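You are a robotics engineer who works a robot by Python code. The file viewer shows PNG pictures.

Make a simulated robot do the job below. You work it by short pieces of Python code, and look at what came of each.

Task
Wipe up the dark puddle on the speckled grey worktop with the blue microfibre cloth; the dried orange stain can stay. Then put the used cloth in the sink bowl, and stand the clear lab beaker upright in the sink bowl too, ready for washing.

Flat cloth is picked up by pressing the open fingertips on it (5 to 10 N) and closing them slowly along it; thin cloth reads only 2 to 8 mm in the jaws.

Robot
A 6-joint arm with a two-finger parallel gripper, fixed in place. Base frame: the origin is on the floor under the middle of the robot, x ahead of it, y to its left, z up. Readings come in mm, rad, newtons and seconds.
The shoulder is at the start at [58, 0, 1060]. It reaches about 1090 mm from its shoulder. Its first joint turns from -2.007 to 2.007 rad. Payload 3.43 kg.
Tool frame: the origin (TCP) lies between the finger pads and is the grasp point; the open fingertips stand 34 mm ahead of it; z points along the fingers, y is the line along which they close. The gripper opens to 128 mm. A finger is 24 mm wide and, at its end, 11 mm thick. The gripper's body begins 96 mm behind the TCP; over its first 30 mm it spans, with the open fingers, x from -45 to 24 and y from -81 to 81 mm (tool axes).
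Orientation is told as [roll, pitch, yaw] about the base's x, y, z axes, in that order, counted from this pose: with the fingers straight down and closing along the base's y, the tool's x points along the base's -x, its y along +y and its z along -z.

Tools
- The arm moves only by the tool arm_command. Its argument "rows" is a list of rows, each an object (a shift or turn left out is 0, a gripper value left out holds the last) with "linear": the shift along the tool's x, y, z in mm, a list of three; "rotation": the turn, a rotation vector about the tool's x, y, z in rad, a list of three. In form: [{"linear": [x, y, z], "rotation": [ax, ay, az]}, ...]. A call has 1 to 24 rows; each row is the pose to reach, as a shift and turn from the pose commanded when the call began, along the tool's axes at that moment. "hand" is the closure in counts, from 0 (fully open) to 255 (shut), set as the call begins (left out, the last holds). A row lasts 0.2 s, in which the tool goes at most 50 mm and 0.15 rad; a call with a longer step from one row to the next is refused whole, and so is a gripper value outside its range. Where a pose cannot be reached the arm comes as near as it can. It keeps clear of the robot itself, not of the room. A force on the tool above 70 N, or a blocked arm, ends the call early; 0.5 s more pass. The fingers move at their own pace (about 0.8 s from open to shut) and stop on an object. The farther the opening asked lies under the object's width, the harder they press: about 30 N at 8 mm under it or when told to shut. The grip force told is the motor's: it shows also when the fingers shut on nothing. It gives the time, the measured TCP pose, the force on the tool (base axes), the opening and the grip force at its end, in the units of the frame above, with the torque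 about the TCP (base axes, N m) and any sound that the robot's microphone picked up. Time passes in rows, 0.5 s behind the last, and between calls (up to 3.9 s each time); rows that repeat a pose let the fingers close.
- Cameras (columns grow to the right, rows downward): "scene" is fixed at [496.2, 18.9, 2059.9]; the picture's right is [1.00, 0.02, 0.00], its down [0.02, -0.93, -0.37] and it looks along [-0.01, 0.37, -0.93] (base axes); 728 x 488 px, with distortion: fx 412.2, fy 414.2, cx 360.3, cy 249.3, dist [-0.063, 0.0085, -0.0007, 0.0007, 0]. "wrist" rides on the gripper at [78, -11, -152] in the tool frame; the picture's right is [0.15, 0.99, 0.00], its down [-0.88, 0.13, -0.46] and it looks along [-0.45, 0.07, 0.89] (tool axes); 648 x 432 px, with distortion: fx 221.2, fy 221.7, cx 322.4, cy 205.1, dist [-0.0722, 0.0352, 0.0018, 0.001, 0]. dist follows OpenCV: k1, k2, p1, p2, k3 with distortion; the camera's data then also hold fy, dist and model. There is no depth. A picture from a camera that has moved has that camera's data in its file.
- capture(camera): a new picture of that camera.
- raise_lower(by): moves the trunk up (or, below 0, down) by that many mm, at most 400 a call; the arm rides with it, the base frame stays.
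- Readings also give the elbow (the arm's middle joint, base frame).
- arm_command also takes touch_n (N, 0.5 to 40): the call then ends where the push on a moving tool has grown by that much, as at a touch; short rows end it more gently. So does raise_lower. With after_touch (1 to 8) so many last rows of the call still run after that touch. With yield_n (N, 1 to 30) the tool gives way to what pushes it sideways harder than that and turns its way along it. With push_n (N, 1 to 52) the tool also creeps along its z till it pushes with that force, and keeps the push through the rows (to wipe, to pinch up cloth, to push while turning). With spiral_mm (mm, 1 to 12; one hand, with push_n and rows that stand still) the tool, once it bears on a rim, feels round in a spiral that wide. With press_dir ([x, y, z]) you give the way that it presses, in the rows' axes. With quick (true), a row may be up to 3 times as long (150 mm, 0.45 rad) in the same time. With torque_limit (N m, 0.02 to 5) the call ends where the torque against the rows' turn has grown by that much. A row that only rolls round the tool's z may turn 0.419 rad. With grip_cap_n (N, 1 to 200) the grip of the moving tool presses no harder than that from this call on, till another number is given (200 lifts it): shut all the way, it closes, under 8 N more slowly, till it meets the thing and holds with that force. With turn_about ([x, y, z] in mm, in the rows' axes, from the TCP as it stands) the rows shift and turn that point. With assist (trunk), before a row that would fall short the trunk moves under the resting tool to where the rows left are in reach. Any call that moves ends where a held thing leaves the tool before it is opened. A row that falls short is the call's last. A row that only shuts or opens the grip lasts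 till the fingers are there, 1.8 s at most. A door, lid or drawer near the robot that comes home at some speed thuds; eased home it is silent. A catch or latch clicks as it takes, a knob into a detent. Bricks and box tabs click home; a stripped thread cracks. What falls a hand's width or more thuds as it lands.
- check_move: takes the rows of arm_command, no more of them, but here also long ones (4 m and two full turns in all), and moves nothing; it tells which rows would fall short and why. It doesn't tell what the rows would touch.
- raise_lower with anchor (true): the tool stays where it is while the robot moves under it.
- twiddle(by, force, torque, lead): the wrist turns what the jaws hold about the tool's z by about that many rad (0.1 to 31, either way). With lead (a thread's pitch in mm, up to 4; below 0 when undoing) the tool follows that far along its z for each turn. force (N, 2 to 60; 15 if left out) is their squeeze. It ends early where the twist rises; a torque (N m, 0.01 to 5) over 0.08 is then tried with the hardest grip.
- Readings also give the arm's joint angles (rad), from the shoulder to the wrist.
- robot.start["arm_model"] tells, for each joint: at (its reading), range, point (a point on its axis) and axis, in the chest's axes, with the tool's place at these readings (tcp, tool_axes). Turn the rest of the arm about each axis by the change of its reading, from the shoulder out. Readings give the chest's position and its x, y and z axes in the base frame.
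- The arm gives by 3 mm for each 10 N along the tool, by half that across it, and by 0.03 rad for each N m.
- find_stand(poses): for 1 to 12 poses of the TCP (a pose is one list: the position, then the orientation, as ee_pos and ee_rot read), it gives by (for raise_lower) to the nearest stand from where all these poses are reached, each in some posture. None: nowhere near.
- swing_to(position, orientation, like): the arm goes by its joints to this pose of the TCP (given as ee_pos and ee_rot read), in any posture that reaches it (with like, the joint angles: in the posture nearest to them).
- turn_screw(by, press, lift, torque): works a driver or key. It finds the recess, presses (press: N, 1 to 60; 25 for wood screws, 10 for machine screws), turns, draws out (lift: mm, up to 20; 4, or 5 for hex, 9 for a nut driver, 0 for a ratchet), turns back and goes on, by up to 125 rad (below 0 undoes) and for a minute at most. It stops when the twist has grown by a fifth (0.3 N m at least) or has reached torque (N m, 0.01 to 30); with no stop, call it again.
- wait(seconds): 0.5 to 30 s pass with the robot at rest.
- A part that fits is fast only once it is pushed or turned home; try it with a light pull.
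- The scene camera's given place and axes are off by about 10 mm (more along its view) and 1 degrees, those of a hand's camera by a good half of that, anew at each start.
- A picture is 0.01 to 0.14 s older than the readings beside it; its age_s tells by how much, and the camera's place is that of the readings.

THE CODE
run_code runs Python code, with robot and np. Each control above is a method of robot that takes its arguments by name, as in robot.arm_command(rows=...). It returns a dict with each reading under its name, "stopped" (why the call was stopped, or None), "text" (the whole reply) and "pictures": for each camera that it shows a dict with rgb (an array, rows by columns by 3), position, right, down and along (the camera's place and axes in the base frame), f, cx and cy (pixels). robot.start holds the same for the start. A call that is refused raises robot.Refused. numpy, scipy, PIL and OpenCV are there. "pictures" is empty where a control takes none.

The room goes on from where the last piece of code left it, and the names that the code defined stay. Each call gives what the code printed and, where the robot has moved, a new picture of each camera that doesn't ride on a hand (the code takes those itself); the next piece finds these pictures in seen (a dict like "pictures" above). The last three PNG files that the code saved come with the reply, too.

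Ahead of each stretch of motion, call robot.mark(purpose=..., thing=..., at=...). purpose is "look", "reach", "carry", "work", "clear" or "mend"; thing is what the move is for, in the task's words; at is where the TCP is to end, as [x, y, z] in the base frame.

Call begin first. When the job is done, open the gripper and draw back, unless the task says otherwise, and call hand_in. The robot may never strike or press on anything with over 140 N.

Request:
begin()

```text
The code runs in /workdir/runs/start0.
time_s: 0.0
ee_pos: [541.1, -21.9, 1144.8]
ee_rot: [0.0, 0.0, 0.0]
force: [-0.5, -0.1, 0.0]
wrist_torque: [-0.02, 0.02, -0.01]
opening: 127.9
grasp_force: 0.2
joint angles: [0.045, 0.068, 0.0, 1.794, 0.0, 1.279, -0.045]
elbow: [125.9, -5.7, 1475.5]
trunk travel left (down, up): [-575.0, 215.0]
chest position: [57.4, -0.7, 1059.5]
chest axes: [[1.0, 0.0, 0.0], [0.0, 1.0, 0.0], [0.0, 0.0, 1.0]]
at 0 s; pictures: scene
```

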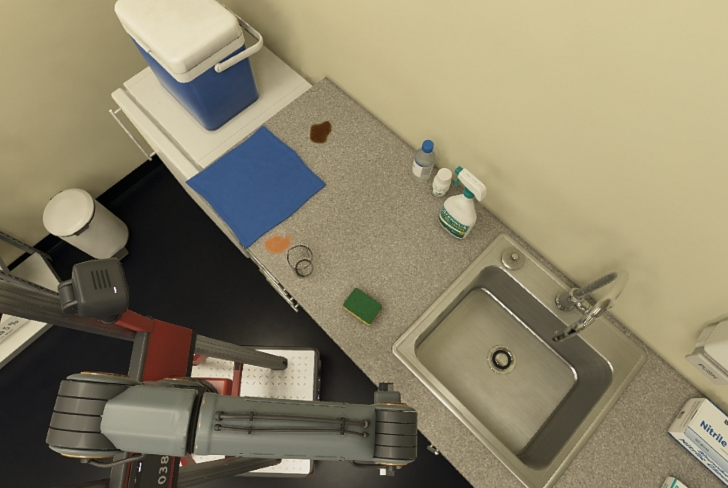

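```python
import pprint
from PIL import Image
s=robot.start
for k,v in s.items():
    if k!='pictures': print(k, v)
for k,v in s['pictures'].items():
    print(k,{a:b for a,b in v.items() if a!='rgb'})
w=robot.capture(camera='wrist')
print(w.keys())
pw=w['pictures']['wrist']
print({a:b for a,b in pw.items() if a!='rgb'})
Image.fromarray(pw['rgb']).resize((1296,864),Image.LANCZOS).save('w.png')
sc=s['pictures']['scene']
Image.fromarray(sc['rgb']).crop((170,60,500,350)).resize((1320,1160),Image.LANCZOS).save('a.png')
Image.fromarray(sc['rgb']).crop((370,200,690,488)).resize((1280,1152),Image.LANCZOS).save('b.png')
```

```text
stopped None
text time_s: 0.0
ee_pos: [541.1, -21.9, 1144.8]
ee_rot: [0.0, 0.0, 0.0]
force: [-0.5, -0.1, 0.0]
wrist_torque: [-0.02, 0.02, -0.01]
opening: 127.9
grasp_force: 0.2
joint angles: [0.045, 0.068, 0.0, 1.794, 0.0, 1.279, -0.045]
elbow: [125.9, -5.7, 1475.5]
trunk travel left (down, up): [-575.0, 215.0]
chest position: [57.4, -0.7, 1059.5]
chest axes: [[1.0, 0.0, 0.0], [0.0, 1.0, 0.0], [0.0, 0.0, 1.0]]
time_s 0.0
ee_pos [541.1, -21.9, 1144.8]
ee_rot [0.0, 0.0, 0.0]
force [-0.5, -0.1, 0.0]
wrist_torque [-0.02, 0.02, -0.01]
opening 127.9
grasp_force 0.2
joint angles [0.045, 0.068, 0.0, 1.794, 0.0, 1.279, -0.045]
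elbow [125.9, -5.7, 1475.5]
trunk travel left (down, up) [-575.0, 215.0]
chest position [57.4, -0.7, 1059.5]
chest axes [[1.0, 0.0, 0.0], [0.0, 1.0, 0.0], [0.0, 0.0, 1.0]]
arm_model {'at': [0.04555, 0.06772, 0.0, 1.7949, 0.0, 1.27898, -0.04555], 'range': [[-1.95477, 1.95477], [-0.31416, 2.70526], [0.0, 0.0], [0.03491, 2.56563], [-2.86234, 2.86234], [-2.00713, 2.00713], [-3.00197, 3.00197]], 'point': [[0.0, 0.0, -99.9], [0.0, 0.0, 0.1], [8.5, -0.4, 125.8], [69.3, -3.2, 416.3], [209.7, -9.6, 417.0], [482.9, -22.0, 334.9], [482.9, -22.0, 264.9]], 'axis': [[0.0, 0.0, -1.0], [0.0455, 0.999, 0.0], [0.0, 0.0, 0.0], [0.0455, 0.999, 0.0], [0.9568, -0.0436, -0.2876], [0.0455, 0.999, 0.0], [0.0001, 0.0, -1.0]], 'slides': [False, False, False, False, False, False, False], 'tcp': [482.9, -22.0, 83.9], 'tool_axes': [[-1.0, -0.0001, -0.0001], [-0.0001, 1.0, 0.0], [0.0001, 0.0, -1.0]]}
scene {'position': array([ 496.2,   18.9, 2059.9]), 'right': array([0.9998, 0.0192, 0.    ]), 'down': array([ 0.0179, -0.9304, -0.366 ]), 'along': array([-0.007 ,  0.3659, -0.9306]), 'f': 412.2, 'cx': 360.3, 'cy': 249.3, 'fy': 414.2, 'dist': array([-0.063 ,  0.0085, -0.0007,  0.0007,  0.    ]), 'model': 'radial', 'age_s': 0.045}
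wrist {'position': array([ 463.9,  -34.3, 1295.6]), 'right': array([-1.469e-01,  9.891e-01, -3.000e-04]), 'down': array([0.8799, 0.1307, 0.4568]), 'along': array([ 0.4518,  0.0669, -0.8896]), 'f': 221.2, 'cx': 322.4, 'cy': 205.1, 'fy': 221.7, 'dist': array([-0.0722,  0.0352,  0.0018,  0.001 ,  0.    ]), 'model': 'radial', 'age_s': 0.045}
dict_keys(['stopped', 'text', 'taken', 'pictures'])
{'position': array([ 463.9,  -34.3, 1295.6]), 'right': array([-1.469e-01,  9.891e-01, -3.000e-04]), 'down': array([0.8799, 0.1307, 0.4568]), 'along': array([ 0.4518,  0.0669, -0.8896]), 'f': 221.2, 'cx': 322.4, 'cy': 205.1, 'fy': 221.7, 'dist': array([-0.0722,  0.0352,  0.0018,  0.001 ,  0.    ]), 'model': 'radial', 'age_s': 0.045}
at 0 s; pictures: w.png, a.png, b.png
```

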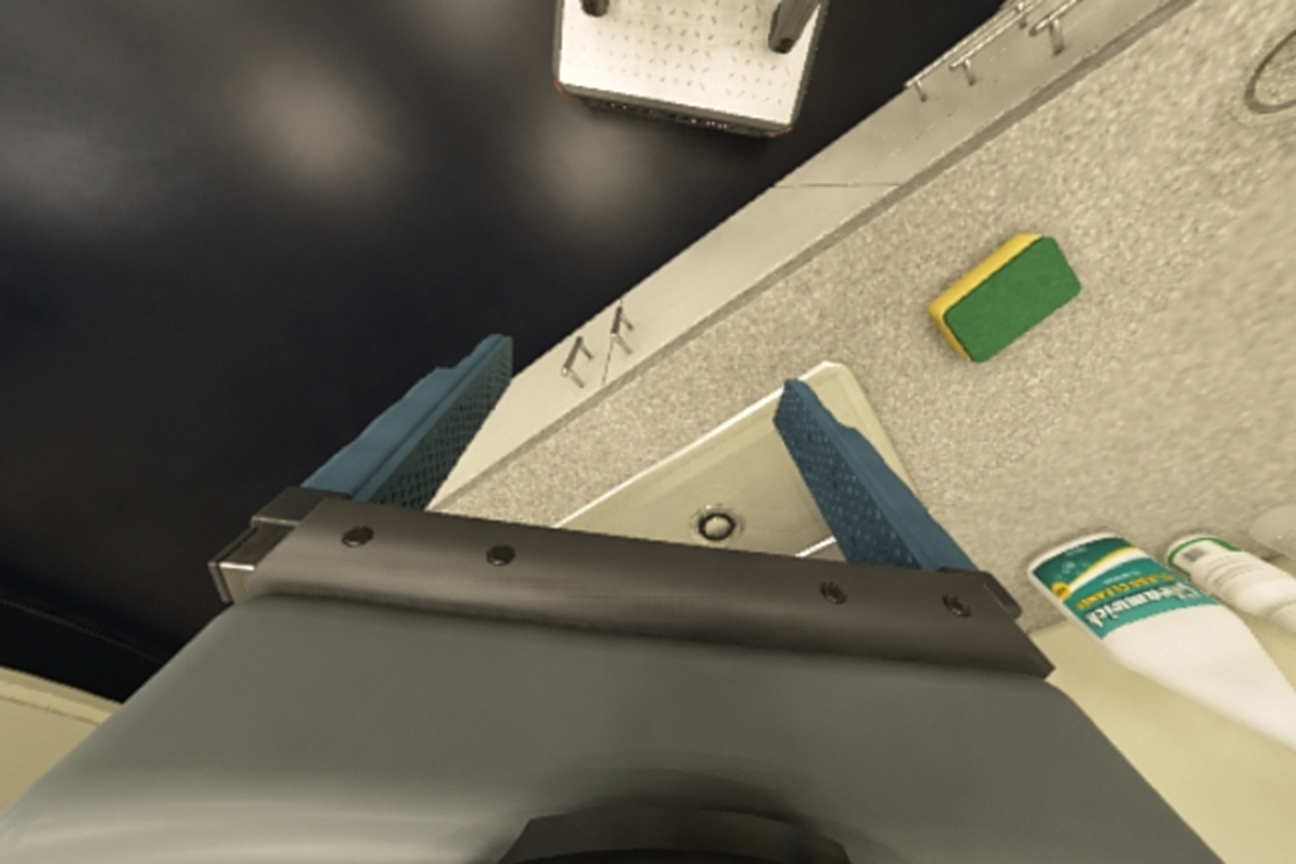

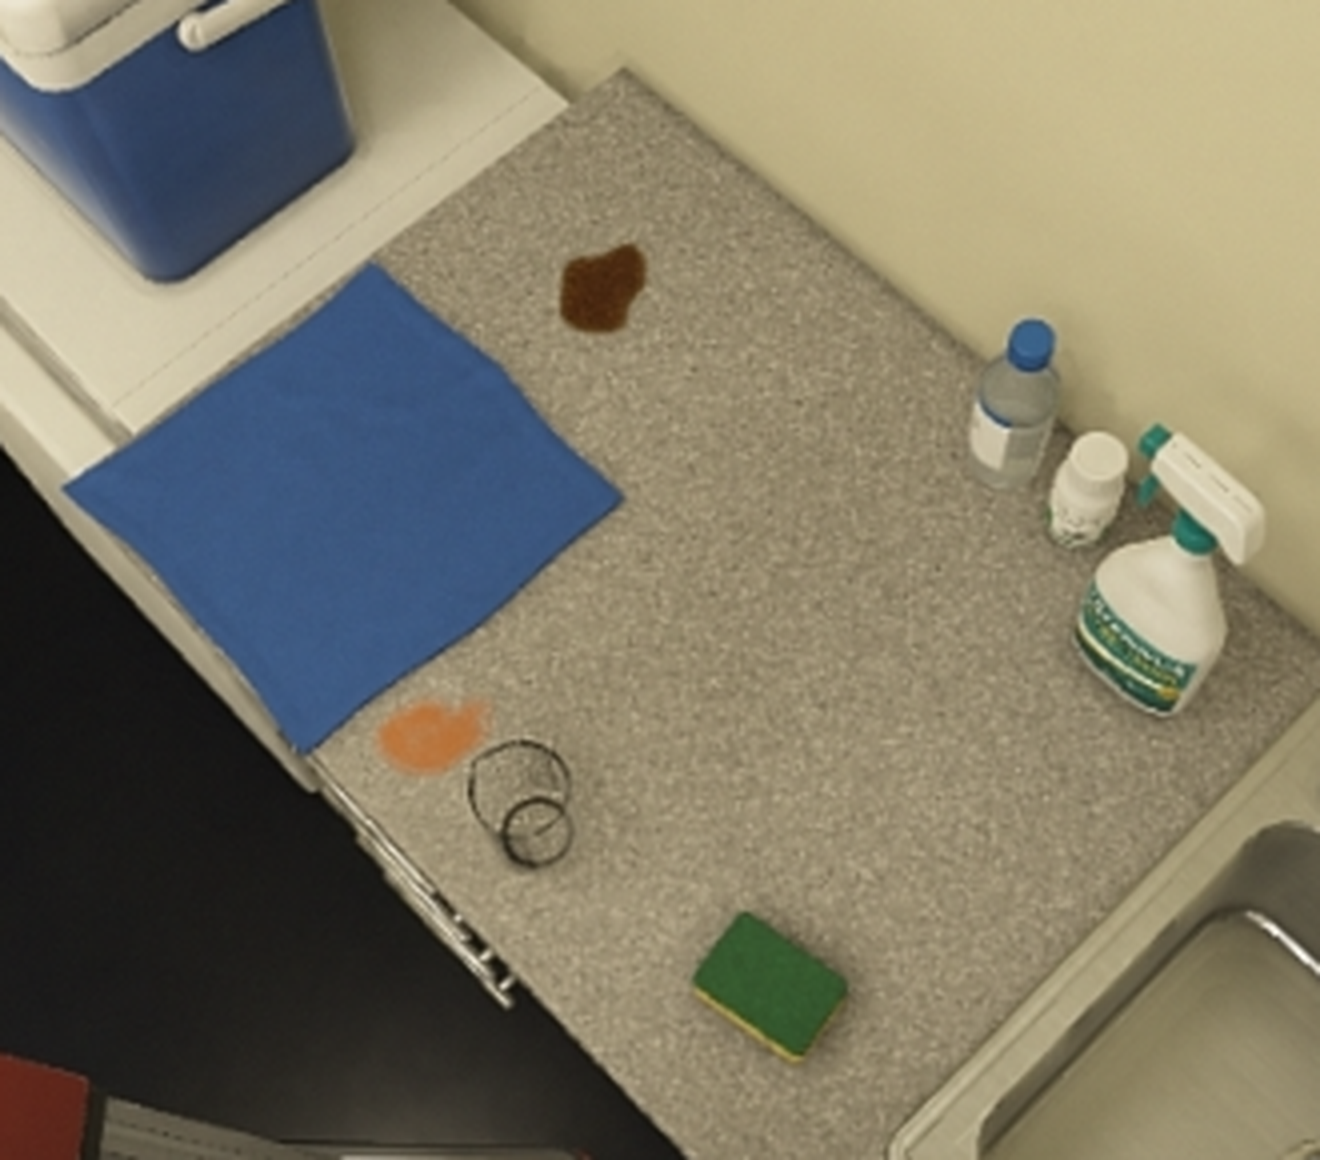

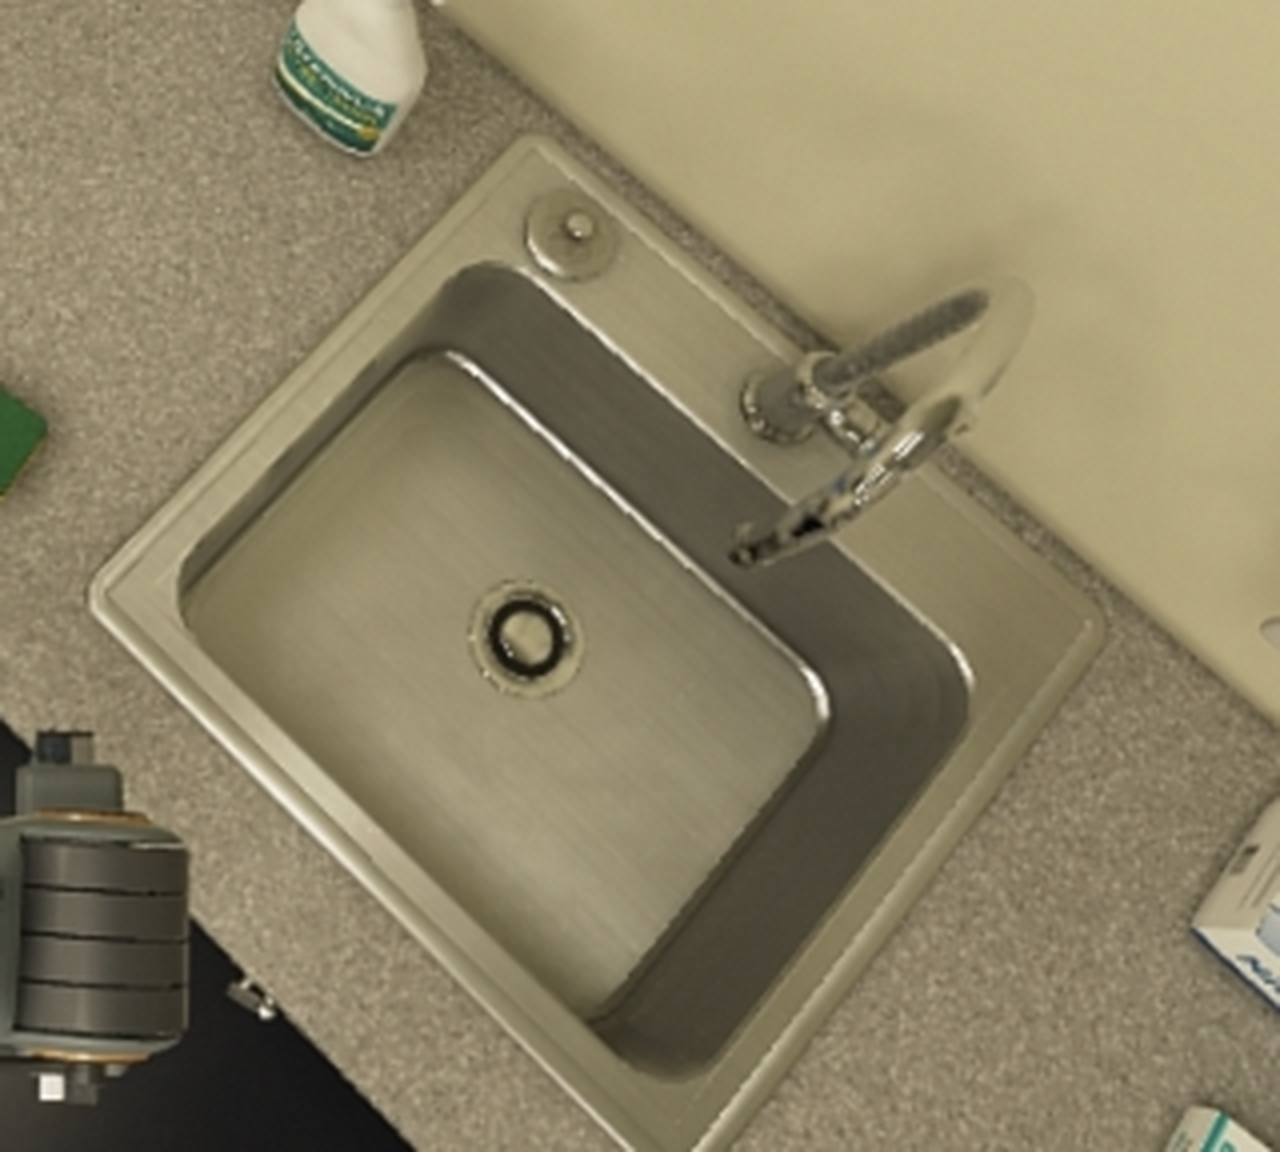

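```python
import cv2
from scipy.spatial.transform import Rotation as Rot
np.set_printoptions(precision=3,suppress=True)
def K(c): return np.array([[c['f'],0,c['cx']],[0,c['fy'],c['cy']],[0,0,1.]])
def Rc(c): return np.array([c['right'],c['down'],c['along']]).T
def ray(c,uv):
    p=cv2.undistortPointsIter(np.array([[uv]],float),K(c),np.array(c['dist'],float),None,None,(3,100,1e-9))[0,0]
    d=Rc(c)@np.array([p[0],p[1],1]); return np.array(c['position'],float),d/np.linalg.norm(d)
def onz(c,uv,z):
    o,d=ray(c,uv); return o+d*(z-o[2])/d[2]
def proj(c,P):
    P=np.atleast_2d(np.array(P,float)); q=(P-c['position'])@Rc(c)
    return cv2.projectPoints(q,np.zeros(3),np.zeros(3),K(c),np.array(c['dist'],float))[0][:,0]
def tri(obs):
    A=np.zeros((3,3));b=np.zeros(3);rs=[ray(c,uv) for c,uv in obs]
    for o,d in rs:
        M=np.eye(3)-np.outer(d,d);A+=M;b+=M@o
    P=np.linalg.solve(A,b)
    return P,[round(float(np.linalg.norm(np.cross(P-o,d))),1) for o,d in rs]
A=lambda u,v:(170+(u+.5)/4-.5,60+(v+.5)/4-.5)
B=lambda u,v:(370+(u+.5)/4-.5,200+(v+.5)/4-.5)
W=lambda u,v:((u+.5)/2-.5,(v+.5)/2-.5)
sc0=sc;pw0=pw
for n,a,b in [('sp1',A(694,980),W(1048,236)),('sp2',A(745,912),W(1081,287)),('sp3',A(847,988),W(978,362)),('sp4',A(797,1053),W(943,316)),('drain',B(528,637),W(716,524)),('sinkcorner',B(90,595),W(830,362))]:
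    print(n,*tri([(sc,a),(pw,b)]))
for z in (860,900):
    print(z)
    for n,a in [('cl1',A(65,488)),('cl2',A(372,262)),('cl3',A(625,497)),('cl4',A(303,753)),('pud',A(601,290)),('corner',A(624,68)),('stain',A(430,738)),('beakerbase',A(537,832)),('bottle',A(1003,460)),('front1',A(320,760)),('front2',A(690,1158)),('back2',B(1279,730))]:
        print(n,onz(sc,a,z))
```

```text
sp1 [444.423 300.087 915.071] [2.4, 2.4]
sp2 [478.945 349.962 917.043] [1.8, 1.8]
sp3 [554.609 294.051 919.191] [4.4, 4.4]
sp4 [520.464 249.811 907.672] [4.7, 4.7]
drain [950.688 170.242 715.57 ] [10.8, 10.8]
sinkcorner [589.84  182.916 869.338] [7.5, 7.5]
860
cl1 [-109.081  724.442  860.   ]
cl2 [127.986 959.461 860.   ]
cl3 [367.624 722.206 860.   ]
cl4 [125.198 488.456 860.   ]
pud [335.44  931.429 860.   ]
corner [ 342.11  1187.726  860.   ]
stain [224.648 503.052 860.   ]
beakerbase [314.604 427.002 860.   ]
bottle [684.792 764.159 860.   ]
front1 [139.405 482.844 860.   ]
front2 [440.892 183.527 860.   ]
back2 [1445.958   97.514  860.   ]
900
cl1 [-88.903 700.922 900.   ]
cl2 [140.261 928.106 900.   ]
cl3 [371.911 698.761 900.   ]
cl4 [137.566 472.803 900.   ]
pud [340.799 901.008 900.   ]
corner [ 347.247 1148.762  900.   ]
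stain [233.701 486.912 900.   ]
beakerbase [320.658 413.397 900.   ]
bottle [678.506 739.314 900.   ]
front1 [151.299 467.377 900.   ]
front2 [442.736 178.039 900.   ]
back2 [1414.297   94.894  900.   ]
at 0 s; pictures: none, as the robot has not moved
```

```python
R0=np.diag([-1.,1,-1])
def Rrpy(r): return Rot.from_euler('xyz',r).as_matrix()@R0
def rpy(R): return Rot.from_matrix(R@R0.T).as_euler('xyz')
def ori(yaw,tilt=0,az=None):
    # yaw deg about z; fingers lean outward by tilt deg toward azimuth az
    if az is None: az=yaw
    a=np.radians(az); ax=np.array([np.sin(a),-np.cos(a),0])
    return Rot.from_rotvec(ax*np.radians(tilt)).as_matrix()@Rot.from_euler('z',yaw,degrees=True).as_matrix()@R0
print(ori(73,40)[:,2])
def pose(p,R): return [float(x) for x in p]+[float(x) for x in rpy(R)]
for t in (0,15,25,30,35,40,45):
    R=ori(73,t)
    out=[]
    for r in (920,960,1005,1030):
        tip=np.array([58+r*np.cos(np.radians(73)),r*np.sin(np.radians(73)),888])
        try:
            o=robot.find_stand(poses=[pose(tip-34*R[:,2],R)]); out.append(o.get('by'))
        except robot.Refused as e: out.append(str(e))
    print(t,out)
print(o)
uv=lambda p:np.array([(p[0]-p[1])*.7071,(p[0]+p[1])*.7071,p[2]])
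for n,b,z in [('rimNL',(172,605),882),('rimBL',(482,245),882),('rimBR',(992,680),882),('rimNR',(672,1100),882),('flBL',(440,335),705),('flBR',(845,700),705),('flNR',(590,1030),705),('flNL',(185,615),705),('drain',(528,637),705),('faucetbase',(780,405),882),('plug',(572,235),882),('spout',(740,552),1080),('spout',(740,552),1150)]:
    p=onz(sc,B(*b),z); print(n,p,uv(p))
for n,a,z in [('spray',(1150,660),880),('bottle',(1003,460),880),('cooler1',(160,283),850),('cooler2',(355,150),850),('beaker',(537,832),880),('pud',(601,290),880)]:
    p=onz(sc,A(*a),z); print(n,p,uv(p))
Image.fromarray(sc['rgb']).crop((270,230,330,290)).resize((960,960),Image.BICUBIC).save('a.png')
Image.fromarray(sc['rgb']).crop((90,0,350,260)).resize((1040,1040),Image.BICUBIC).save('b.png')
```

```text
[ 0.188  0.615 -0.766]
0 [None, None, None, None]
15 [None, None, None, None]
25 [None, None, None, None]
30 [0.0, None, None, None]
35 [0.0, 0.0, None, None]
40 [0.0, 0.0, None, None]
45 [0.0, 0.0, None, None]
{'stopped': None, 'text': 'by: None', 'by': None, 'pictures': {}}
rimNL [640.327 179.283 882.   ] [326.005 579.546 882.   ]
rimBL [884.516 451.747 882.   ] [306.011 944.871 882.   ]
rimBR [1221.819  131.609  882.   ] [770.887 957.008 882.   ]
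rimNR [ 958.804 -134.362  882.   ] [772.978 582.963 882.   ]
flBL [898.646 434.114 705.   ] [328.471 942.394 705.   ]
flBR [1204.777  133.002  705.   ] [757.852 945.944 705.   ]
flNR [ 970.869 -109.052  705.   ] [763.612 609.391 705.   ]
flNL [672.31  195.602 705.   ] [337.08  613.701 705.   ]
drain [949.967 181.432 705.   ] [543.431 800.012 705.   ]
faucetbase [1097.396  329.566  882.   ] [ 542.933 1009.005  882.   ]
plug [955.19 461.1  882.  ] [ 349.372 1001.459  882.   ]
spout [ 957.899  186.939 1080.   ] [ 545.145  809.515 1080.   ]
spout [ 924.917  174.935 1150.   ] [ 530.312  777.705 1150.   ]
spray [791.601 572.007 880.   ] [155.275 964.208 880.   ]
bottle [681.649 751.736 880.   ] [ -49.559 1013.547  880.   ]
cooler1 [-65.947 943.05  850.   ] [-713.462  620.199  850.   ]
cooler2 [  94.097 1095.486  850.   ] [-708.082  841.154  850.   ]
beaker [317.631 420.199 880.   ] [-72.526 521.72  880.   ]
pud [338.12  916.218 880.   ] [-408.773  886.943  880.   ]
at 0 s; pictures: scene, a.png, b.png
```

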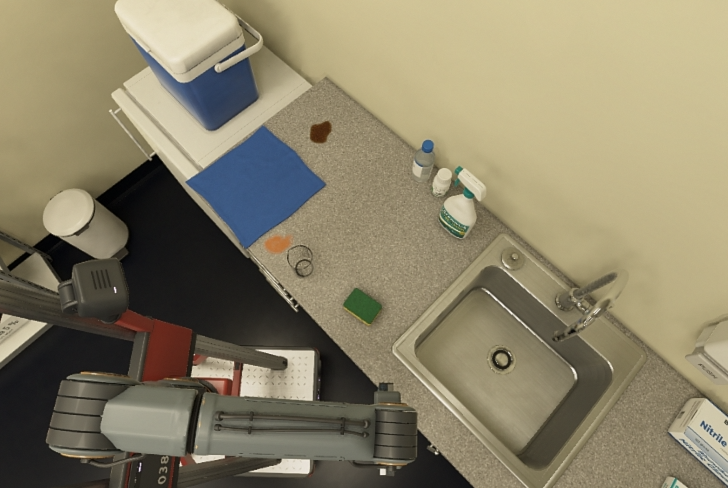

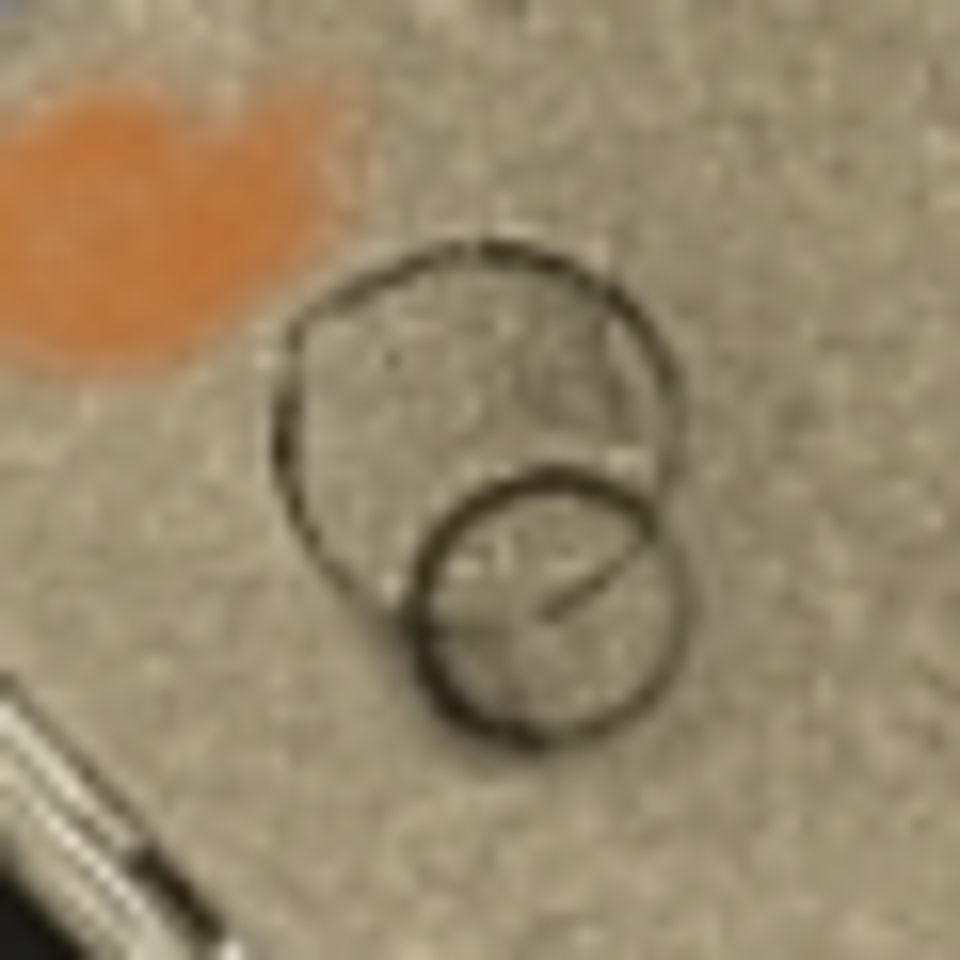

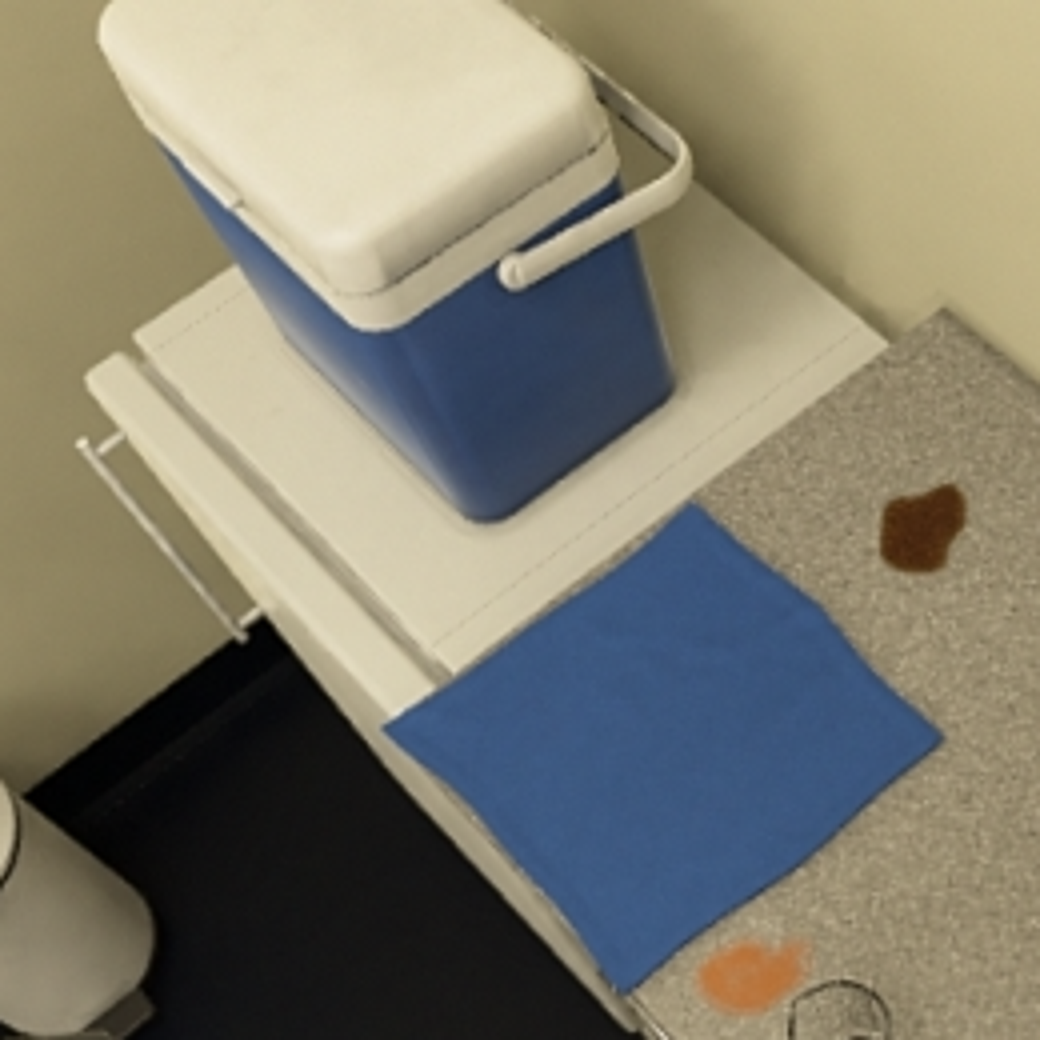

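```python
cur={'p':np.array(s['ee_pos'],float),'R':Rrpy(s['ee_rot'])}
def row(p,R,base=None):
    b=base or cur
    return {'linear':[float(x) for x in b['R'].T@(np.array(p,float)-b['p'])],'rotation':[float(x) for x in Rot.from_matrix(b['R'].T@R).as_rotvec()]}
def chk(poses):
    return robot.check_move(rows=[row(p,R) for p,R in poses])['text']
sh=np.array([58,0,1060.])
def pol(r,az,z): return np.array([58+r*np.cos(np.radians(az)),r*np.sin(np.radians(az)),z])
for t,r in [(30,960),(35,1005),(40,1005),(45,1005),(50,1005),(45,1030),(50,1030),(55,1030)]:
    R=ori(73,t); tip=pol(r,73,888); p=tip-34*R[:,2]
    print(t,r,'wrist dist',round(np.linalg.norm(p-251*R[:,2]-sh)),chk([(pol(550,40,1100),ori(40)),(pol(715,73,1000),ori(73)),(p,R)]))
# puddle outline
im=sc['rgb'].astype(int)
m=np.zeros(im.shape[:2],np.uint8); sub=im[110:155,300:345]; m[110:155,300:345]=(sub[...,2]<55)
cs,_=cv2.findContours(m,cv2.RETR_EXTERNAL,cv2.CHAIN_APPROX_NONE); c=max(cs,key=len)[:,0]
pud=np.array([onz(sc,q,880) for q in c]); rr=np.hypot(pud[:,0]-58,pud[:,1]); aa=np.degrees(np.arctan2(pud[:,1],pud[:,0]-58))
print(pud.min(0),pud.max(0),rr.min(),rr.max(),aa.min(),aa.max())
```

```text
30 960 wrist dist 821 every row is in reach
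35 1005 wrist dist 844 every row is in reach
40 1005 wrist dist 823 every row is in reach
45 1005 wrist dist 804 every row is in reach
50 1005 wrist dist 787 every row is in reach
45 1030 wrist dist 829 every row is in reach
50 1030 wrist dist 812 every row is in reach
55 1030 wrist dist 797 every row is in reach
[304.199 874.716 880.   ] [373.178 964.307 880.   ] 914.183870621197 1011.7004072271078 71.11817243185973 75.20174953845893
at 0 s; pictures: scene
```

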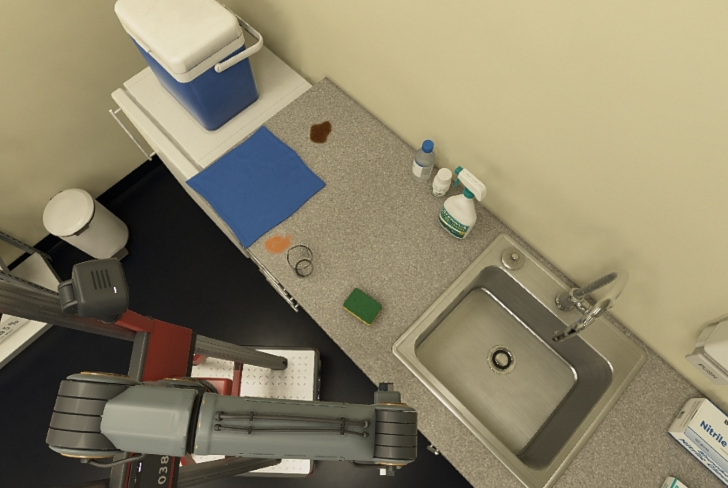

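```python
import inspect
try: print(inspect.signature(robot.arm_command), robot.arm_command.__doc__)
except Exception as e: print(e)
from scipy.interpolate import CubicSpline, PchipInterpolator
from scipy.spatial.transform import Slerp
def path(wps,step=42,astep=0.125,n=None,ease=True):
    # smooth path from cur through waypoints [(p,R)], eased at both ends
    Ps=[cur['p']]+[np.array(p,float) for p,_ in wps]; Rs=[cur['R']]+[R for _,R in wps]
    rs=Rot.from_matrix(np.array(Rs))
    d=[max(np.linalg.norm(Ps[i+1]-Ps[i])/step,(rs[i].inv()*rs[i+1]).magnitude()/astep,1e-3) for i in range(len(wps))]
    t=np.r_[0,np.cumsum(d)]
    f=PchipInterpolator(t,np.array(Ps)) if len(t)>2 else (lambda x:Ps[0]+np.outer(x/t[-1],Ps[1]-Ps[0]))
    sl=Slerp(t,rs)
    tt=np.linspace(0,t[-1],600); PP=f(tt); RR=sl(tt)
    ds=np.maximum(np.linalg.norm(np.diff(PP,axis=0),axis=1)/step,(RR[:-1].inv()*RR[1:]).magnitude()/astep)
    S=np.r_[0,np.cumsum(ds)]
    if n is None: n=int(np.ceil(S[-1]))+(2 if ease else 0)
    w=np.ones(n)
    if ease and n>=4: w[0]=w[-1]=0.35; w[1]=w[-2]=0.75
    si=np.cumsum(w)/w.sum()*S[-1]; ti=np.clip(np.interp(si,S,tt),0,t[-1])
    return list(zip(f(ti),sl(ti).as_matrix()))
def show(r):
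    print({k:r.get(k) for k in ('time_s','ee_pos','ee_rot','force','wrist_torque','opening','grasp_force','stopped')}); 
def go(poses,**kw):
    r=robot.arm_command(rows=[row(p,R) for p,R in poses],**kw)
    if r['stopped'] or 'push_n' in kw or 'yield_n' in kw:
        cur['p']=np.array(r['ee_pos'],float); cur['R']=Rrpy(r['ee_rot'])
    else:
        cur['p']=np.array(poses[-1][0],float); cur['R']=poses[-1][1]
    print(r['text']); return r
def wpic(name='w.png'):
    c=robot.capture(camera='wrist')['pictures']['wrist']
    Image.fromarray(c['rgb']).resize((1296,864),Image.LANCZOS).save(name); return c
cl=np.array([onz(sc,A(*a),882) for a in [(65,488),(372,262),(625,497),(303,753)]]); cc=cl.mean(0); print(cl,cc)
P1=path([((380,380,1125),ori(42)),((cc[0]+25,cc[1]-25,1040),ori(70)),((cc[0],cc[1],985),ori(74))],step=46)
print(len(P1),chk(P1))
print(np.array([p for p,_ in P1]).round())
try: print(robot.check_move(rows=[dict(row(*P1[0]),hand=50)])['text'])
except Exception as e: print('ERR',e)
```

```text
(**given) None
[[-97.983 711.506 882.   ]
 [134.737 942.216 882.   ]
 [369.982 709.311 882.   ]
 [132.    479.847 882.   ]] [134.684 710.72  882.   ]
22 would fall short: row 18, 19, 20, 21, 22 (row 18: the arm would meet the robot's body; short by 15.0 mm and 0.017 rad; another posture of the arm reaches the last pose; with assist the robot looks for a place from which the rows are in reach)
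[[ 537.   -7. 1145.]
 [ 528.   25. 1144.]
 [ 515.   67. 1144.]
 [ 501.  109. 1143.]
 [ 485.  150. 1141.]
 [ 469.  191. 1139.]
 [ 452.  231. 1136.]
 [ 434.  271. 1134.]
 [ 415.  311. 1131.]
 [ 395.  351. 1128.]
 [ 375.  389. 1124.]
 [ 353.  427. 1120.]
 [ 330.  464. 1115.]
 [ 305.  501. 1109.]
 [ 280.  536. 1102.]
 [ 254.  571. 1093.]
 [ 228.  605. 1083.]
 [ 202.  637. 1070.]
 [ 175.  668. 1053.]
 [ 151.  695. 1028.]
 [ 140.  706.  999.]
 [ 135.  711.  985.]]
ERR a row must be an object with the names that the interface gives
at 0 s; pictures: scene
```

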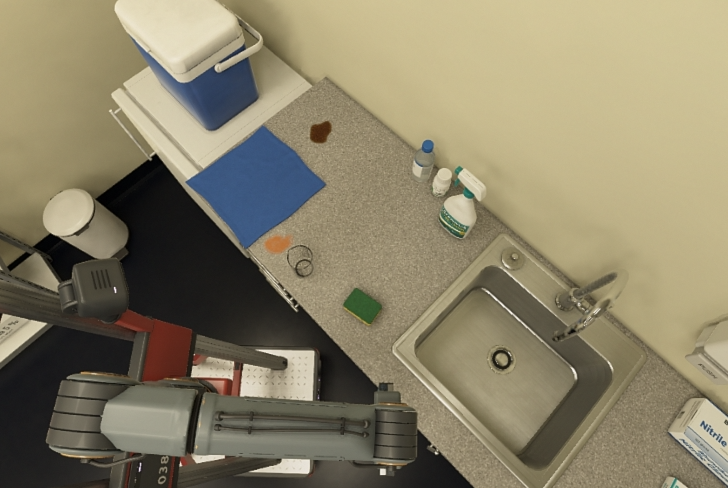

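```python
Image.fromarray(sc['rgb']).crop((0,220,330,488)).resize((1320,1072),Image.LANCZOS).save('a.png')
def ok(poses):
    t=chk(poses); return t
for r,z,t in [(715,916,0),(715,1000,0),(715,1100,0),(760,916,0),(800,916,0),(715,916,20),(800,1150,30),(960,916,45)]:
    res=[]
    for az in (70,73,76,78,80,82,84,87):
        R=ori(az,t)
        tx=ok([(pol(560,35,1130),ori(35)),(pol(r,62,z),ori(62,t)),(pol(r,az,z),R)])
        res.append((az,'ok' if 'every' in tx else 'X'))
    print(r,z,t,res)
print(tx)
for p in [(135,711,916),(180,711,916),(200,730,916)]:
    print(p,robot.find_stand(poses=[pose(p,ori(74))])['text'], chk([(pol(560,35,1130),ori(35)),(pol(715,62,1000),ori(62)),(p,ori(74))]))
```

```text
715 916 0 [(70, 'ok'), (73, 'ok'), (76, 'ok'), (78, 'ok'), (80, 'ok'), (82, 'ok'), (84, 'ok'), (87, 'ok')]
715 1000 0 [(70, 'ok'), (73, 'ok'), (76, 'ok'), (78, 'ok'), (80, 'ok'), (82, 'ok'), (84, 'ok'), (87, 'X')]
715 1100 0 [(70, 'ok'), (73, 'ok'), (76, 'ok'), (78, 'ok'), (80, 'ok'), (82, 'X'), (84, 'X'), (87, 'X')]
760 916 0 [(70, 'ok'), (73, 'ok'), (76, 'ok'), (78, 'ok'), (80, 'ok'), (82, 'ok'), (84, 'ok'), (87, 'ok')]
800 916 0 [(70, 'ok'), (73, 'ok'), (76, 'ok'), (78, 'ok'), (80, 'ok'), (82, 'ok'), (84, 'ok'), (87, 'ok')]
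715 916 20 [(70, 'ok'), (73, 'ok'), (76, 'ok'), (78, 'X'), (80, 'X'), (82, 'X'), (84, 'X'), (87, 'X')]
800 1150 30 [(70, 'ok'), (73, 'ok'), (76, 'ok'), (78, 'X'), (80, 'X'), (82, 'X'), (84, 'X'), (87, 'X')]
960 916 45 [(70, 'ok'), (73, 'ok'), (76, 'ok'), (78, 'ok'), (80, 'ok'), (82, 'ok'), (84, 'ok'), (87, 'ok')]
every row is in reach
(135, 711, 916) by: 0.0 every row is in reach
(180, 711, 916) by: 0.0 every row is in reach
(200, 730, 916) by: 0.0 every row is in reach
at 0 s; pictures: scene, a.png
```

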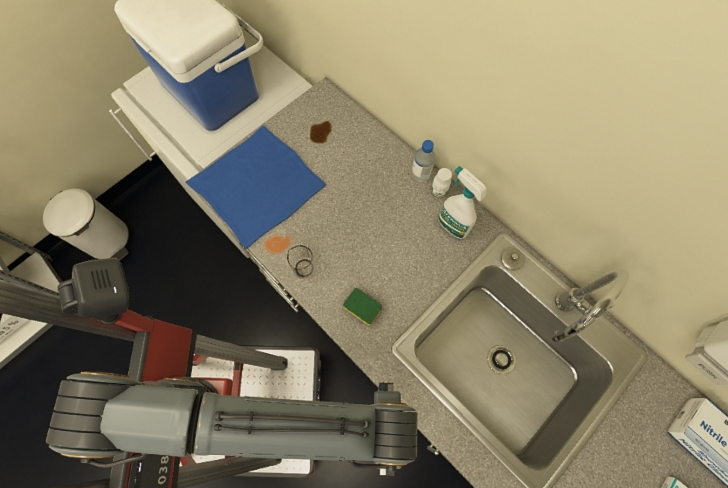

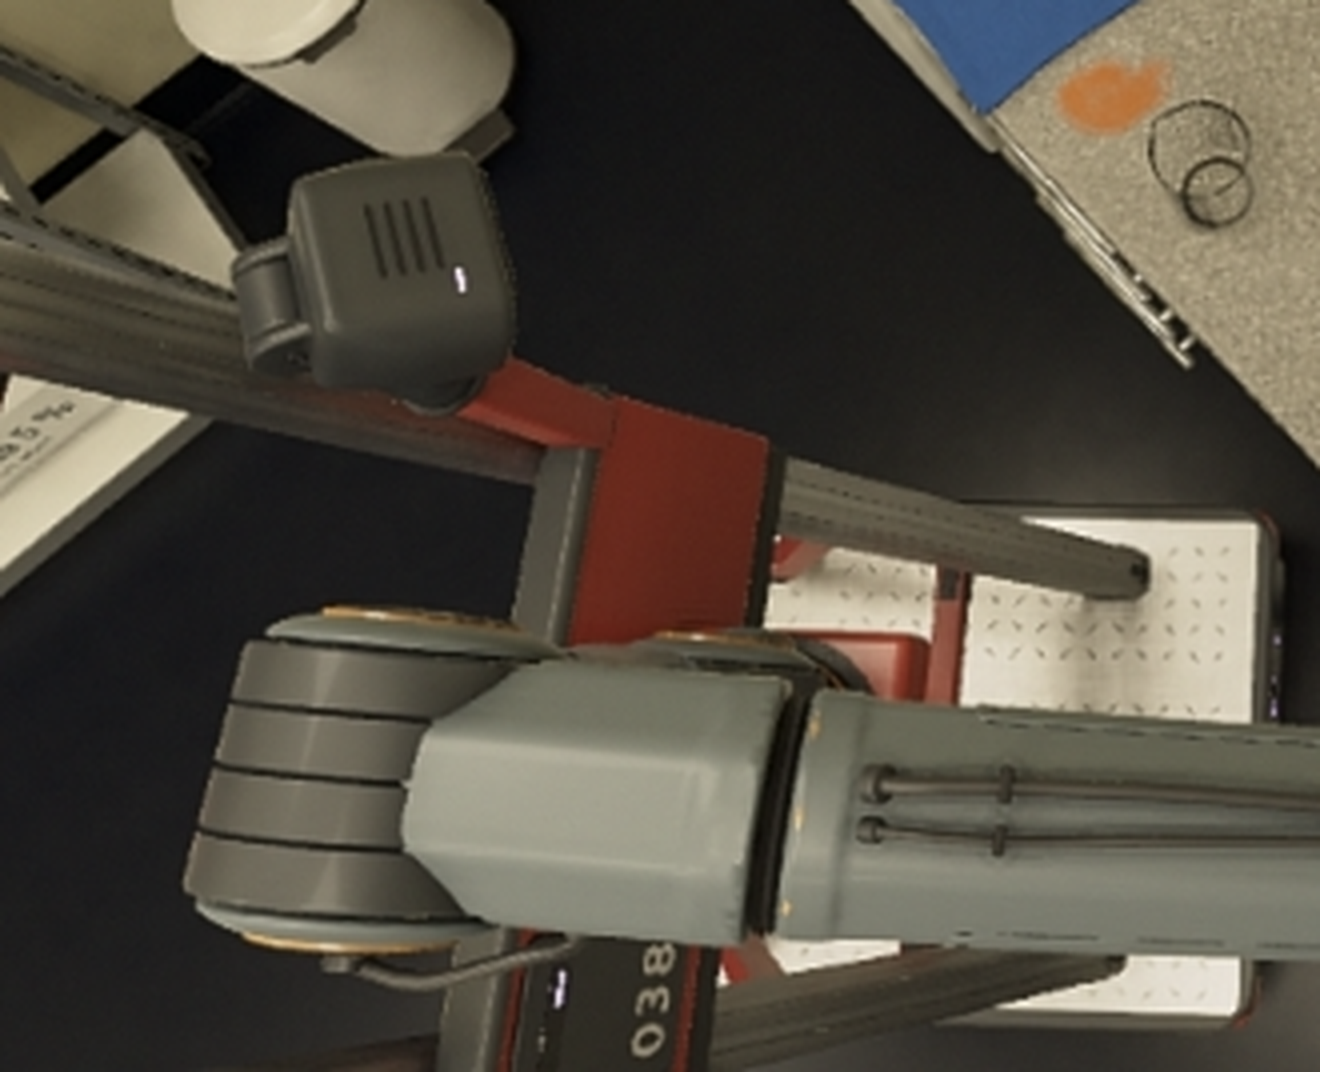

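```python
G=np.array([156,722.])
P1=path([((455,330,1120),ori(32)),((300,620,1050),ori(64)),((195,705,1005),ori(75)),((G[0],G[1],965),ori(78))],step=46)
t=chk(P1); print(len(P1),t)
print(np.array([p for p,_ in P1]).round())
if 'every' in t and len(P1)<=24:
    robot.mark(purpose='reach',thing='blue microfibre cloth',at=[G[0],G[1],965])
    r=go(P1,hand=50)
    pw1=wpic()
```

```text
22 every row is in reach
[[ 539.   -6. 1145.]
 [ 534.   27. 1144.]
 [ 527.   71. 1143.]
 [ 517.  115. 1140.]
 [ 507.  158. 1137.]
 [ 496.  201. 1133.]
 [ 483.  244. 1129.]
 [ 470.  287. 1125.]
 [ 455.  329. 1120.]
 [ 440.  370. 1115.]
 [ 424.  411. 1108.]
 [ 405.  451. 1099.]
 [ 386.  491. 1090.]
 [ 364.  529. 1080.]
 [ 341.  565. 1069.]
 [ 316.  600. 1057.]
 [ 288.  633. 1045.]
 [ 256.  663. 1034.]
 [ 222.  688. 1020.]
 [ 188.  709. 1000.]
 [ 166.  719.  977.]
 [ 156.  722.  965.]]
time_s: 5.0
ee_pos: [156.3, 720.5, 964.1]
ee_rot: [-0.002, -0.001, 1.356]
force: [0.3, 0.4, 0.4]
wrist_torque: [0.0, -0.03, 0.02]
opening: 102.8
grasp_force: 0.0
joint angles: [-1.436, 0.768, 0.0, 1.183, -0.002, 1.189, 0.08]
elbow: [100.3, 319.9, 1334.0]
joints allow a turn about the tool's z of: [2.793, -2.967]
trunk travel left (down, up): [-575.0, 215.0]
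chest position: [57.4, -0.5, 1059.6]
chest axes: [[1.0, 0.0, 0.0], [0.0, 1.0, -0.0002], [0.0, 0.0002, 1.0]]
at 5 s; pictures: scene, w.png
```

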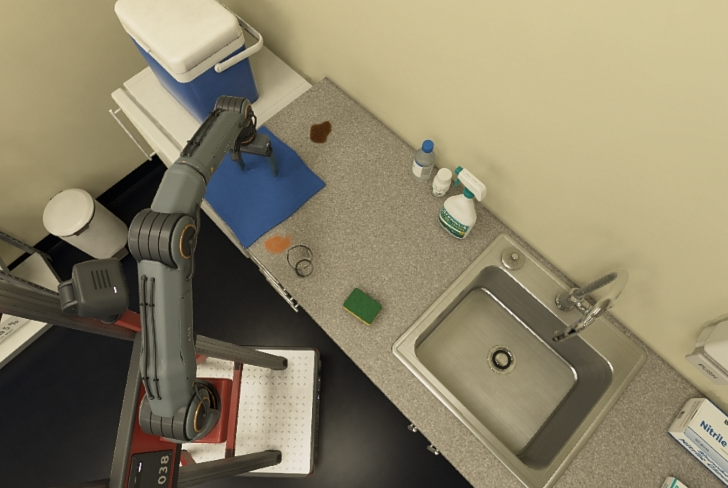

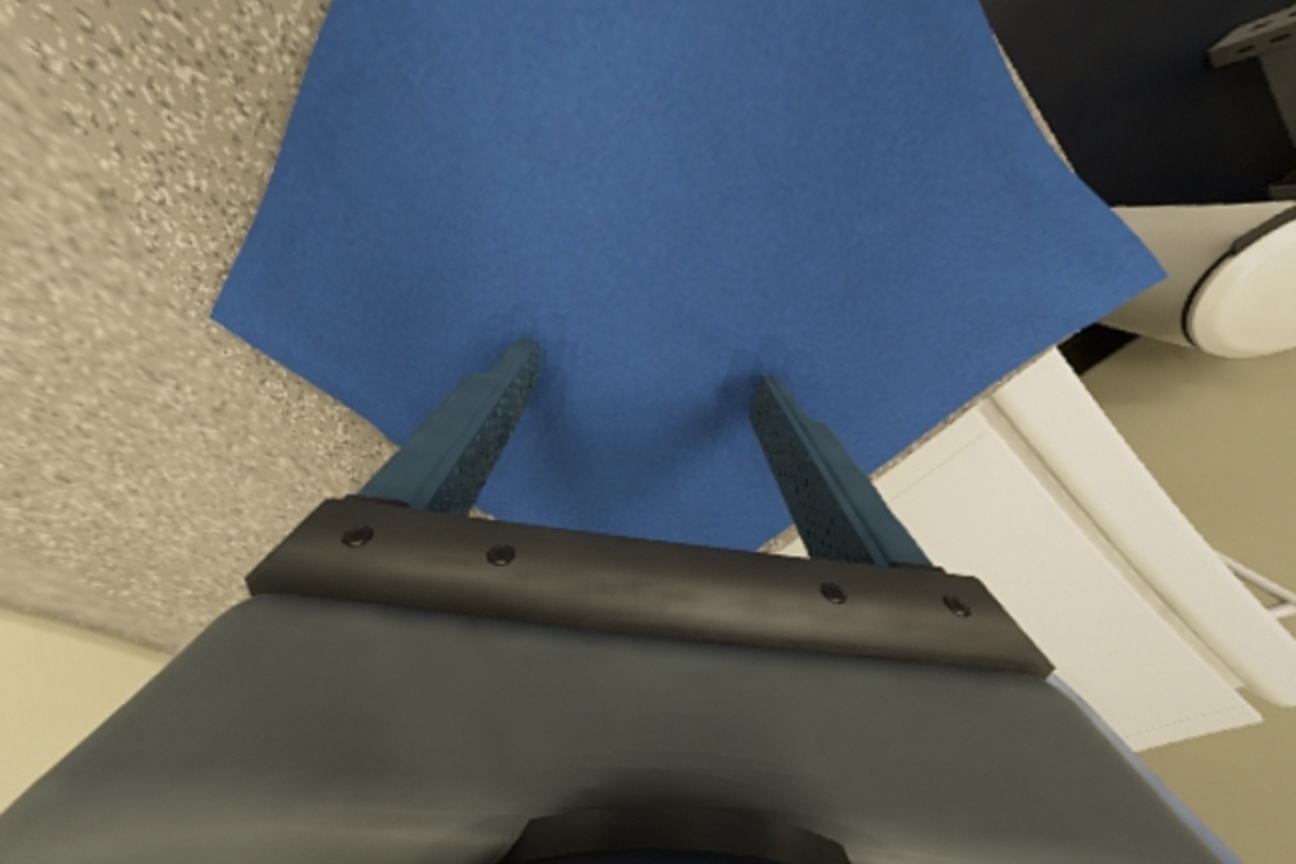

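```python
print(tri([(sc0,A(625,497)),(pw1,W(210,317))]))
print(tri([(sc0,A(65,488)),(pw1,W(1167,275))]))
sc1=seen['scene']
Image.fromarray(sc1['rgb']).crop((200,90,320,210)).resize((960,960),Image.BICUBIC).save('a.png')
Rm=Rrpy(r['ee_rot']); pm=np.array(r['ee_pos'])
for sgn in (-1,1):
    q=proj(sc1,pm+Rm@np.array([0,sgn*57,34]))[0]; print((q-[200,90]+.5)*8)
```

```text
(array([371.543, 687.086, 909.106]), [5.7, 5.7])
(array([-80.691, 691.253, 915.789]), [0.4, 0.4])
[605.697 689.379]
[337.128 634.178]
at 5 s; pictures: a.png
```

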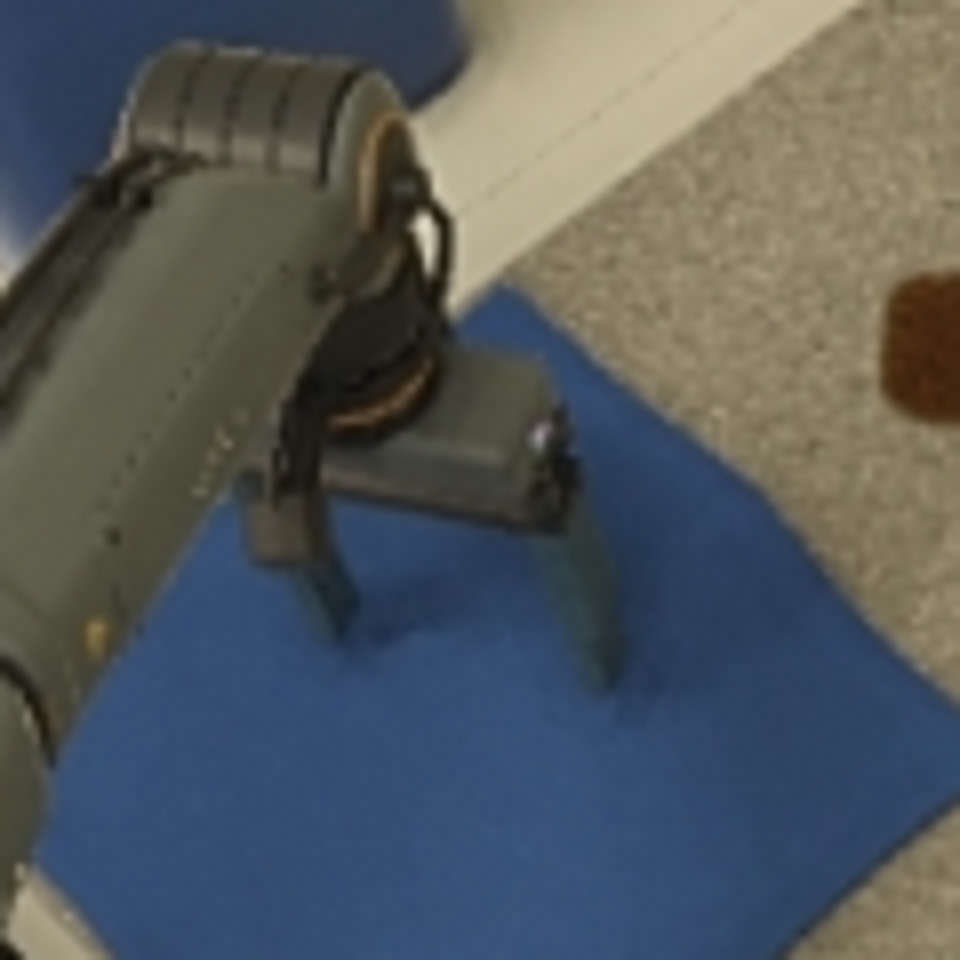

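```python
robot.mark(purpose='reach',thing='blue microfibre cloth',at=[156,718,945])
Rg=cur['R']
r=go([((156,722-min(i,2)*2,965-5*i),Rg) for i in range(1,11)],touch_n=4)
```

```text
time_s: 6.5
ee_pos: [154.8, 718.2, 947.3]
ee_rot: [0.0, -0.003, 1.356]
force: [0.0, 0.0, 2.9]
wrist_torque: [-0.01, 0.03, 0.03]
opening: 102.8
grasp_force: 0.1
joint angles: [-1.435, 0.775, 0.0, 1.213, 0.0, 1.152, 0.08]
elbow: [102.9, 320.1, 1332.0]
joints allow a turn about the tool's z of: [2.793, -2.967]
trunk travel left (down, up): [-575.0, 215.0]
chest position: [57.3, -0.6, 1059.5]
chest axes: [[1.0, 0.0, 0.0], [0.0, 1.0, -0.0001], [0.0, 0.0001, 1.0]]
stopped in row 5: the force on the tool changed by as much as was asked; the commanded pose now lies on the row's line, as far along as the tool got
at 7 s; pictures: scene
```

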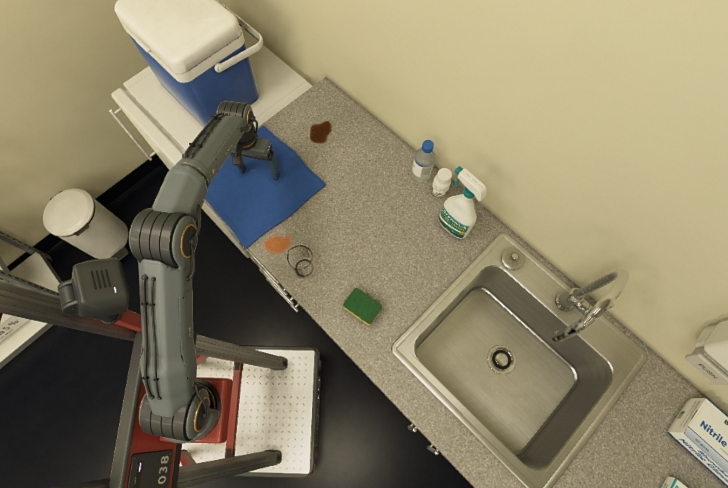

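```python
robot.mark(purpose='work',thing='blue microfibre cloth',at=[155,718,946])
r=go([(cur['p'],cur['R'])]*2,push_n=7)
r=go([(cur['p'],cur['R'])]*7,push_n=7,hand=255,grip_cap_n=40)
pw2=wpic()
```

```text
time_s: 7.4
ee_pos: [156.4, 717.5, 947.5]
ee_rot: [0.0, -0.003, 1.356]
force: [0.3, -1.0, 7.3]
mean force: [0.39, 0.9, 4.42]
wrist_torque: [-0.01, 0.02, -0.01]
opening: 102.8
grasp_force: 0.0
joint angles: [-1.435, 0.773, 0.0, 1.215, 0.0, 1.148, 0.08]
elbow: [102.4, 322.3, 1332.0]
joints allow a turn about the tool's z of: [2.793, -2.967]
trunk travel left (down, up): [-575.0, 215.0]
chest position: [57.3, -0.8, 1059.6]
chest axes: [[1.0, 0.0, 0.0001], [0.0, 1.0, 0.0001], [-0.0001, -0.0001, 1.0]]
time_s: 13.7
ee_pos: [156.4, 717.3, 947.6]
ee_rot: [-0.003, 0.0, 1.36]
force: [1.0, 0.2, 6.9]
mean force: [-0.22, 0.15, 6.82]
wrist_torque: [0.03, 0.01, 0.01]
opening: 7.4
grasp_force: 6.7
joint angles: [-1.436, 0.777, 0.0, 1.211, -0.002, 1.154, 0.077]
elbow: [104.2, 318.7, 1330.3]
joints allow a turn about the tool's z of: [2.793, -2.967]
trunk travel left (down, up): [-575.0, 215.0]
chest position: [57.3, -0.7, 1059.6]
chest axes: [[1.0, 0.0, 0.0001], [0.0, 1.0, 0.0], [-0.0001, 0.0, 1.0]]
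at 14 s; pictures: scene, w.png
```

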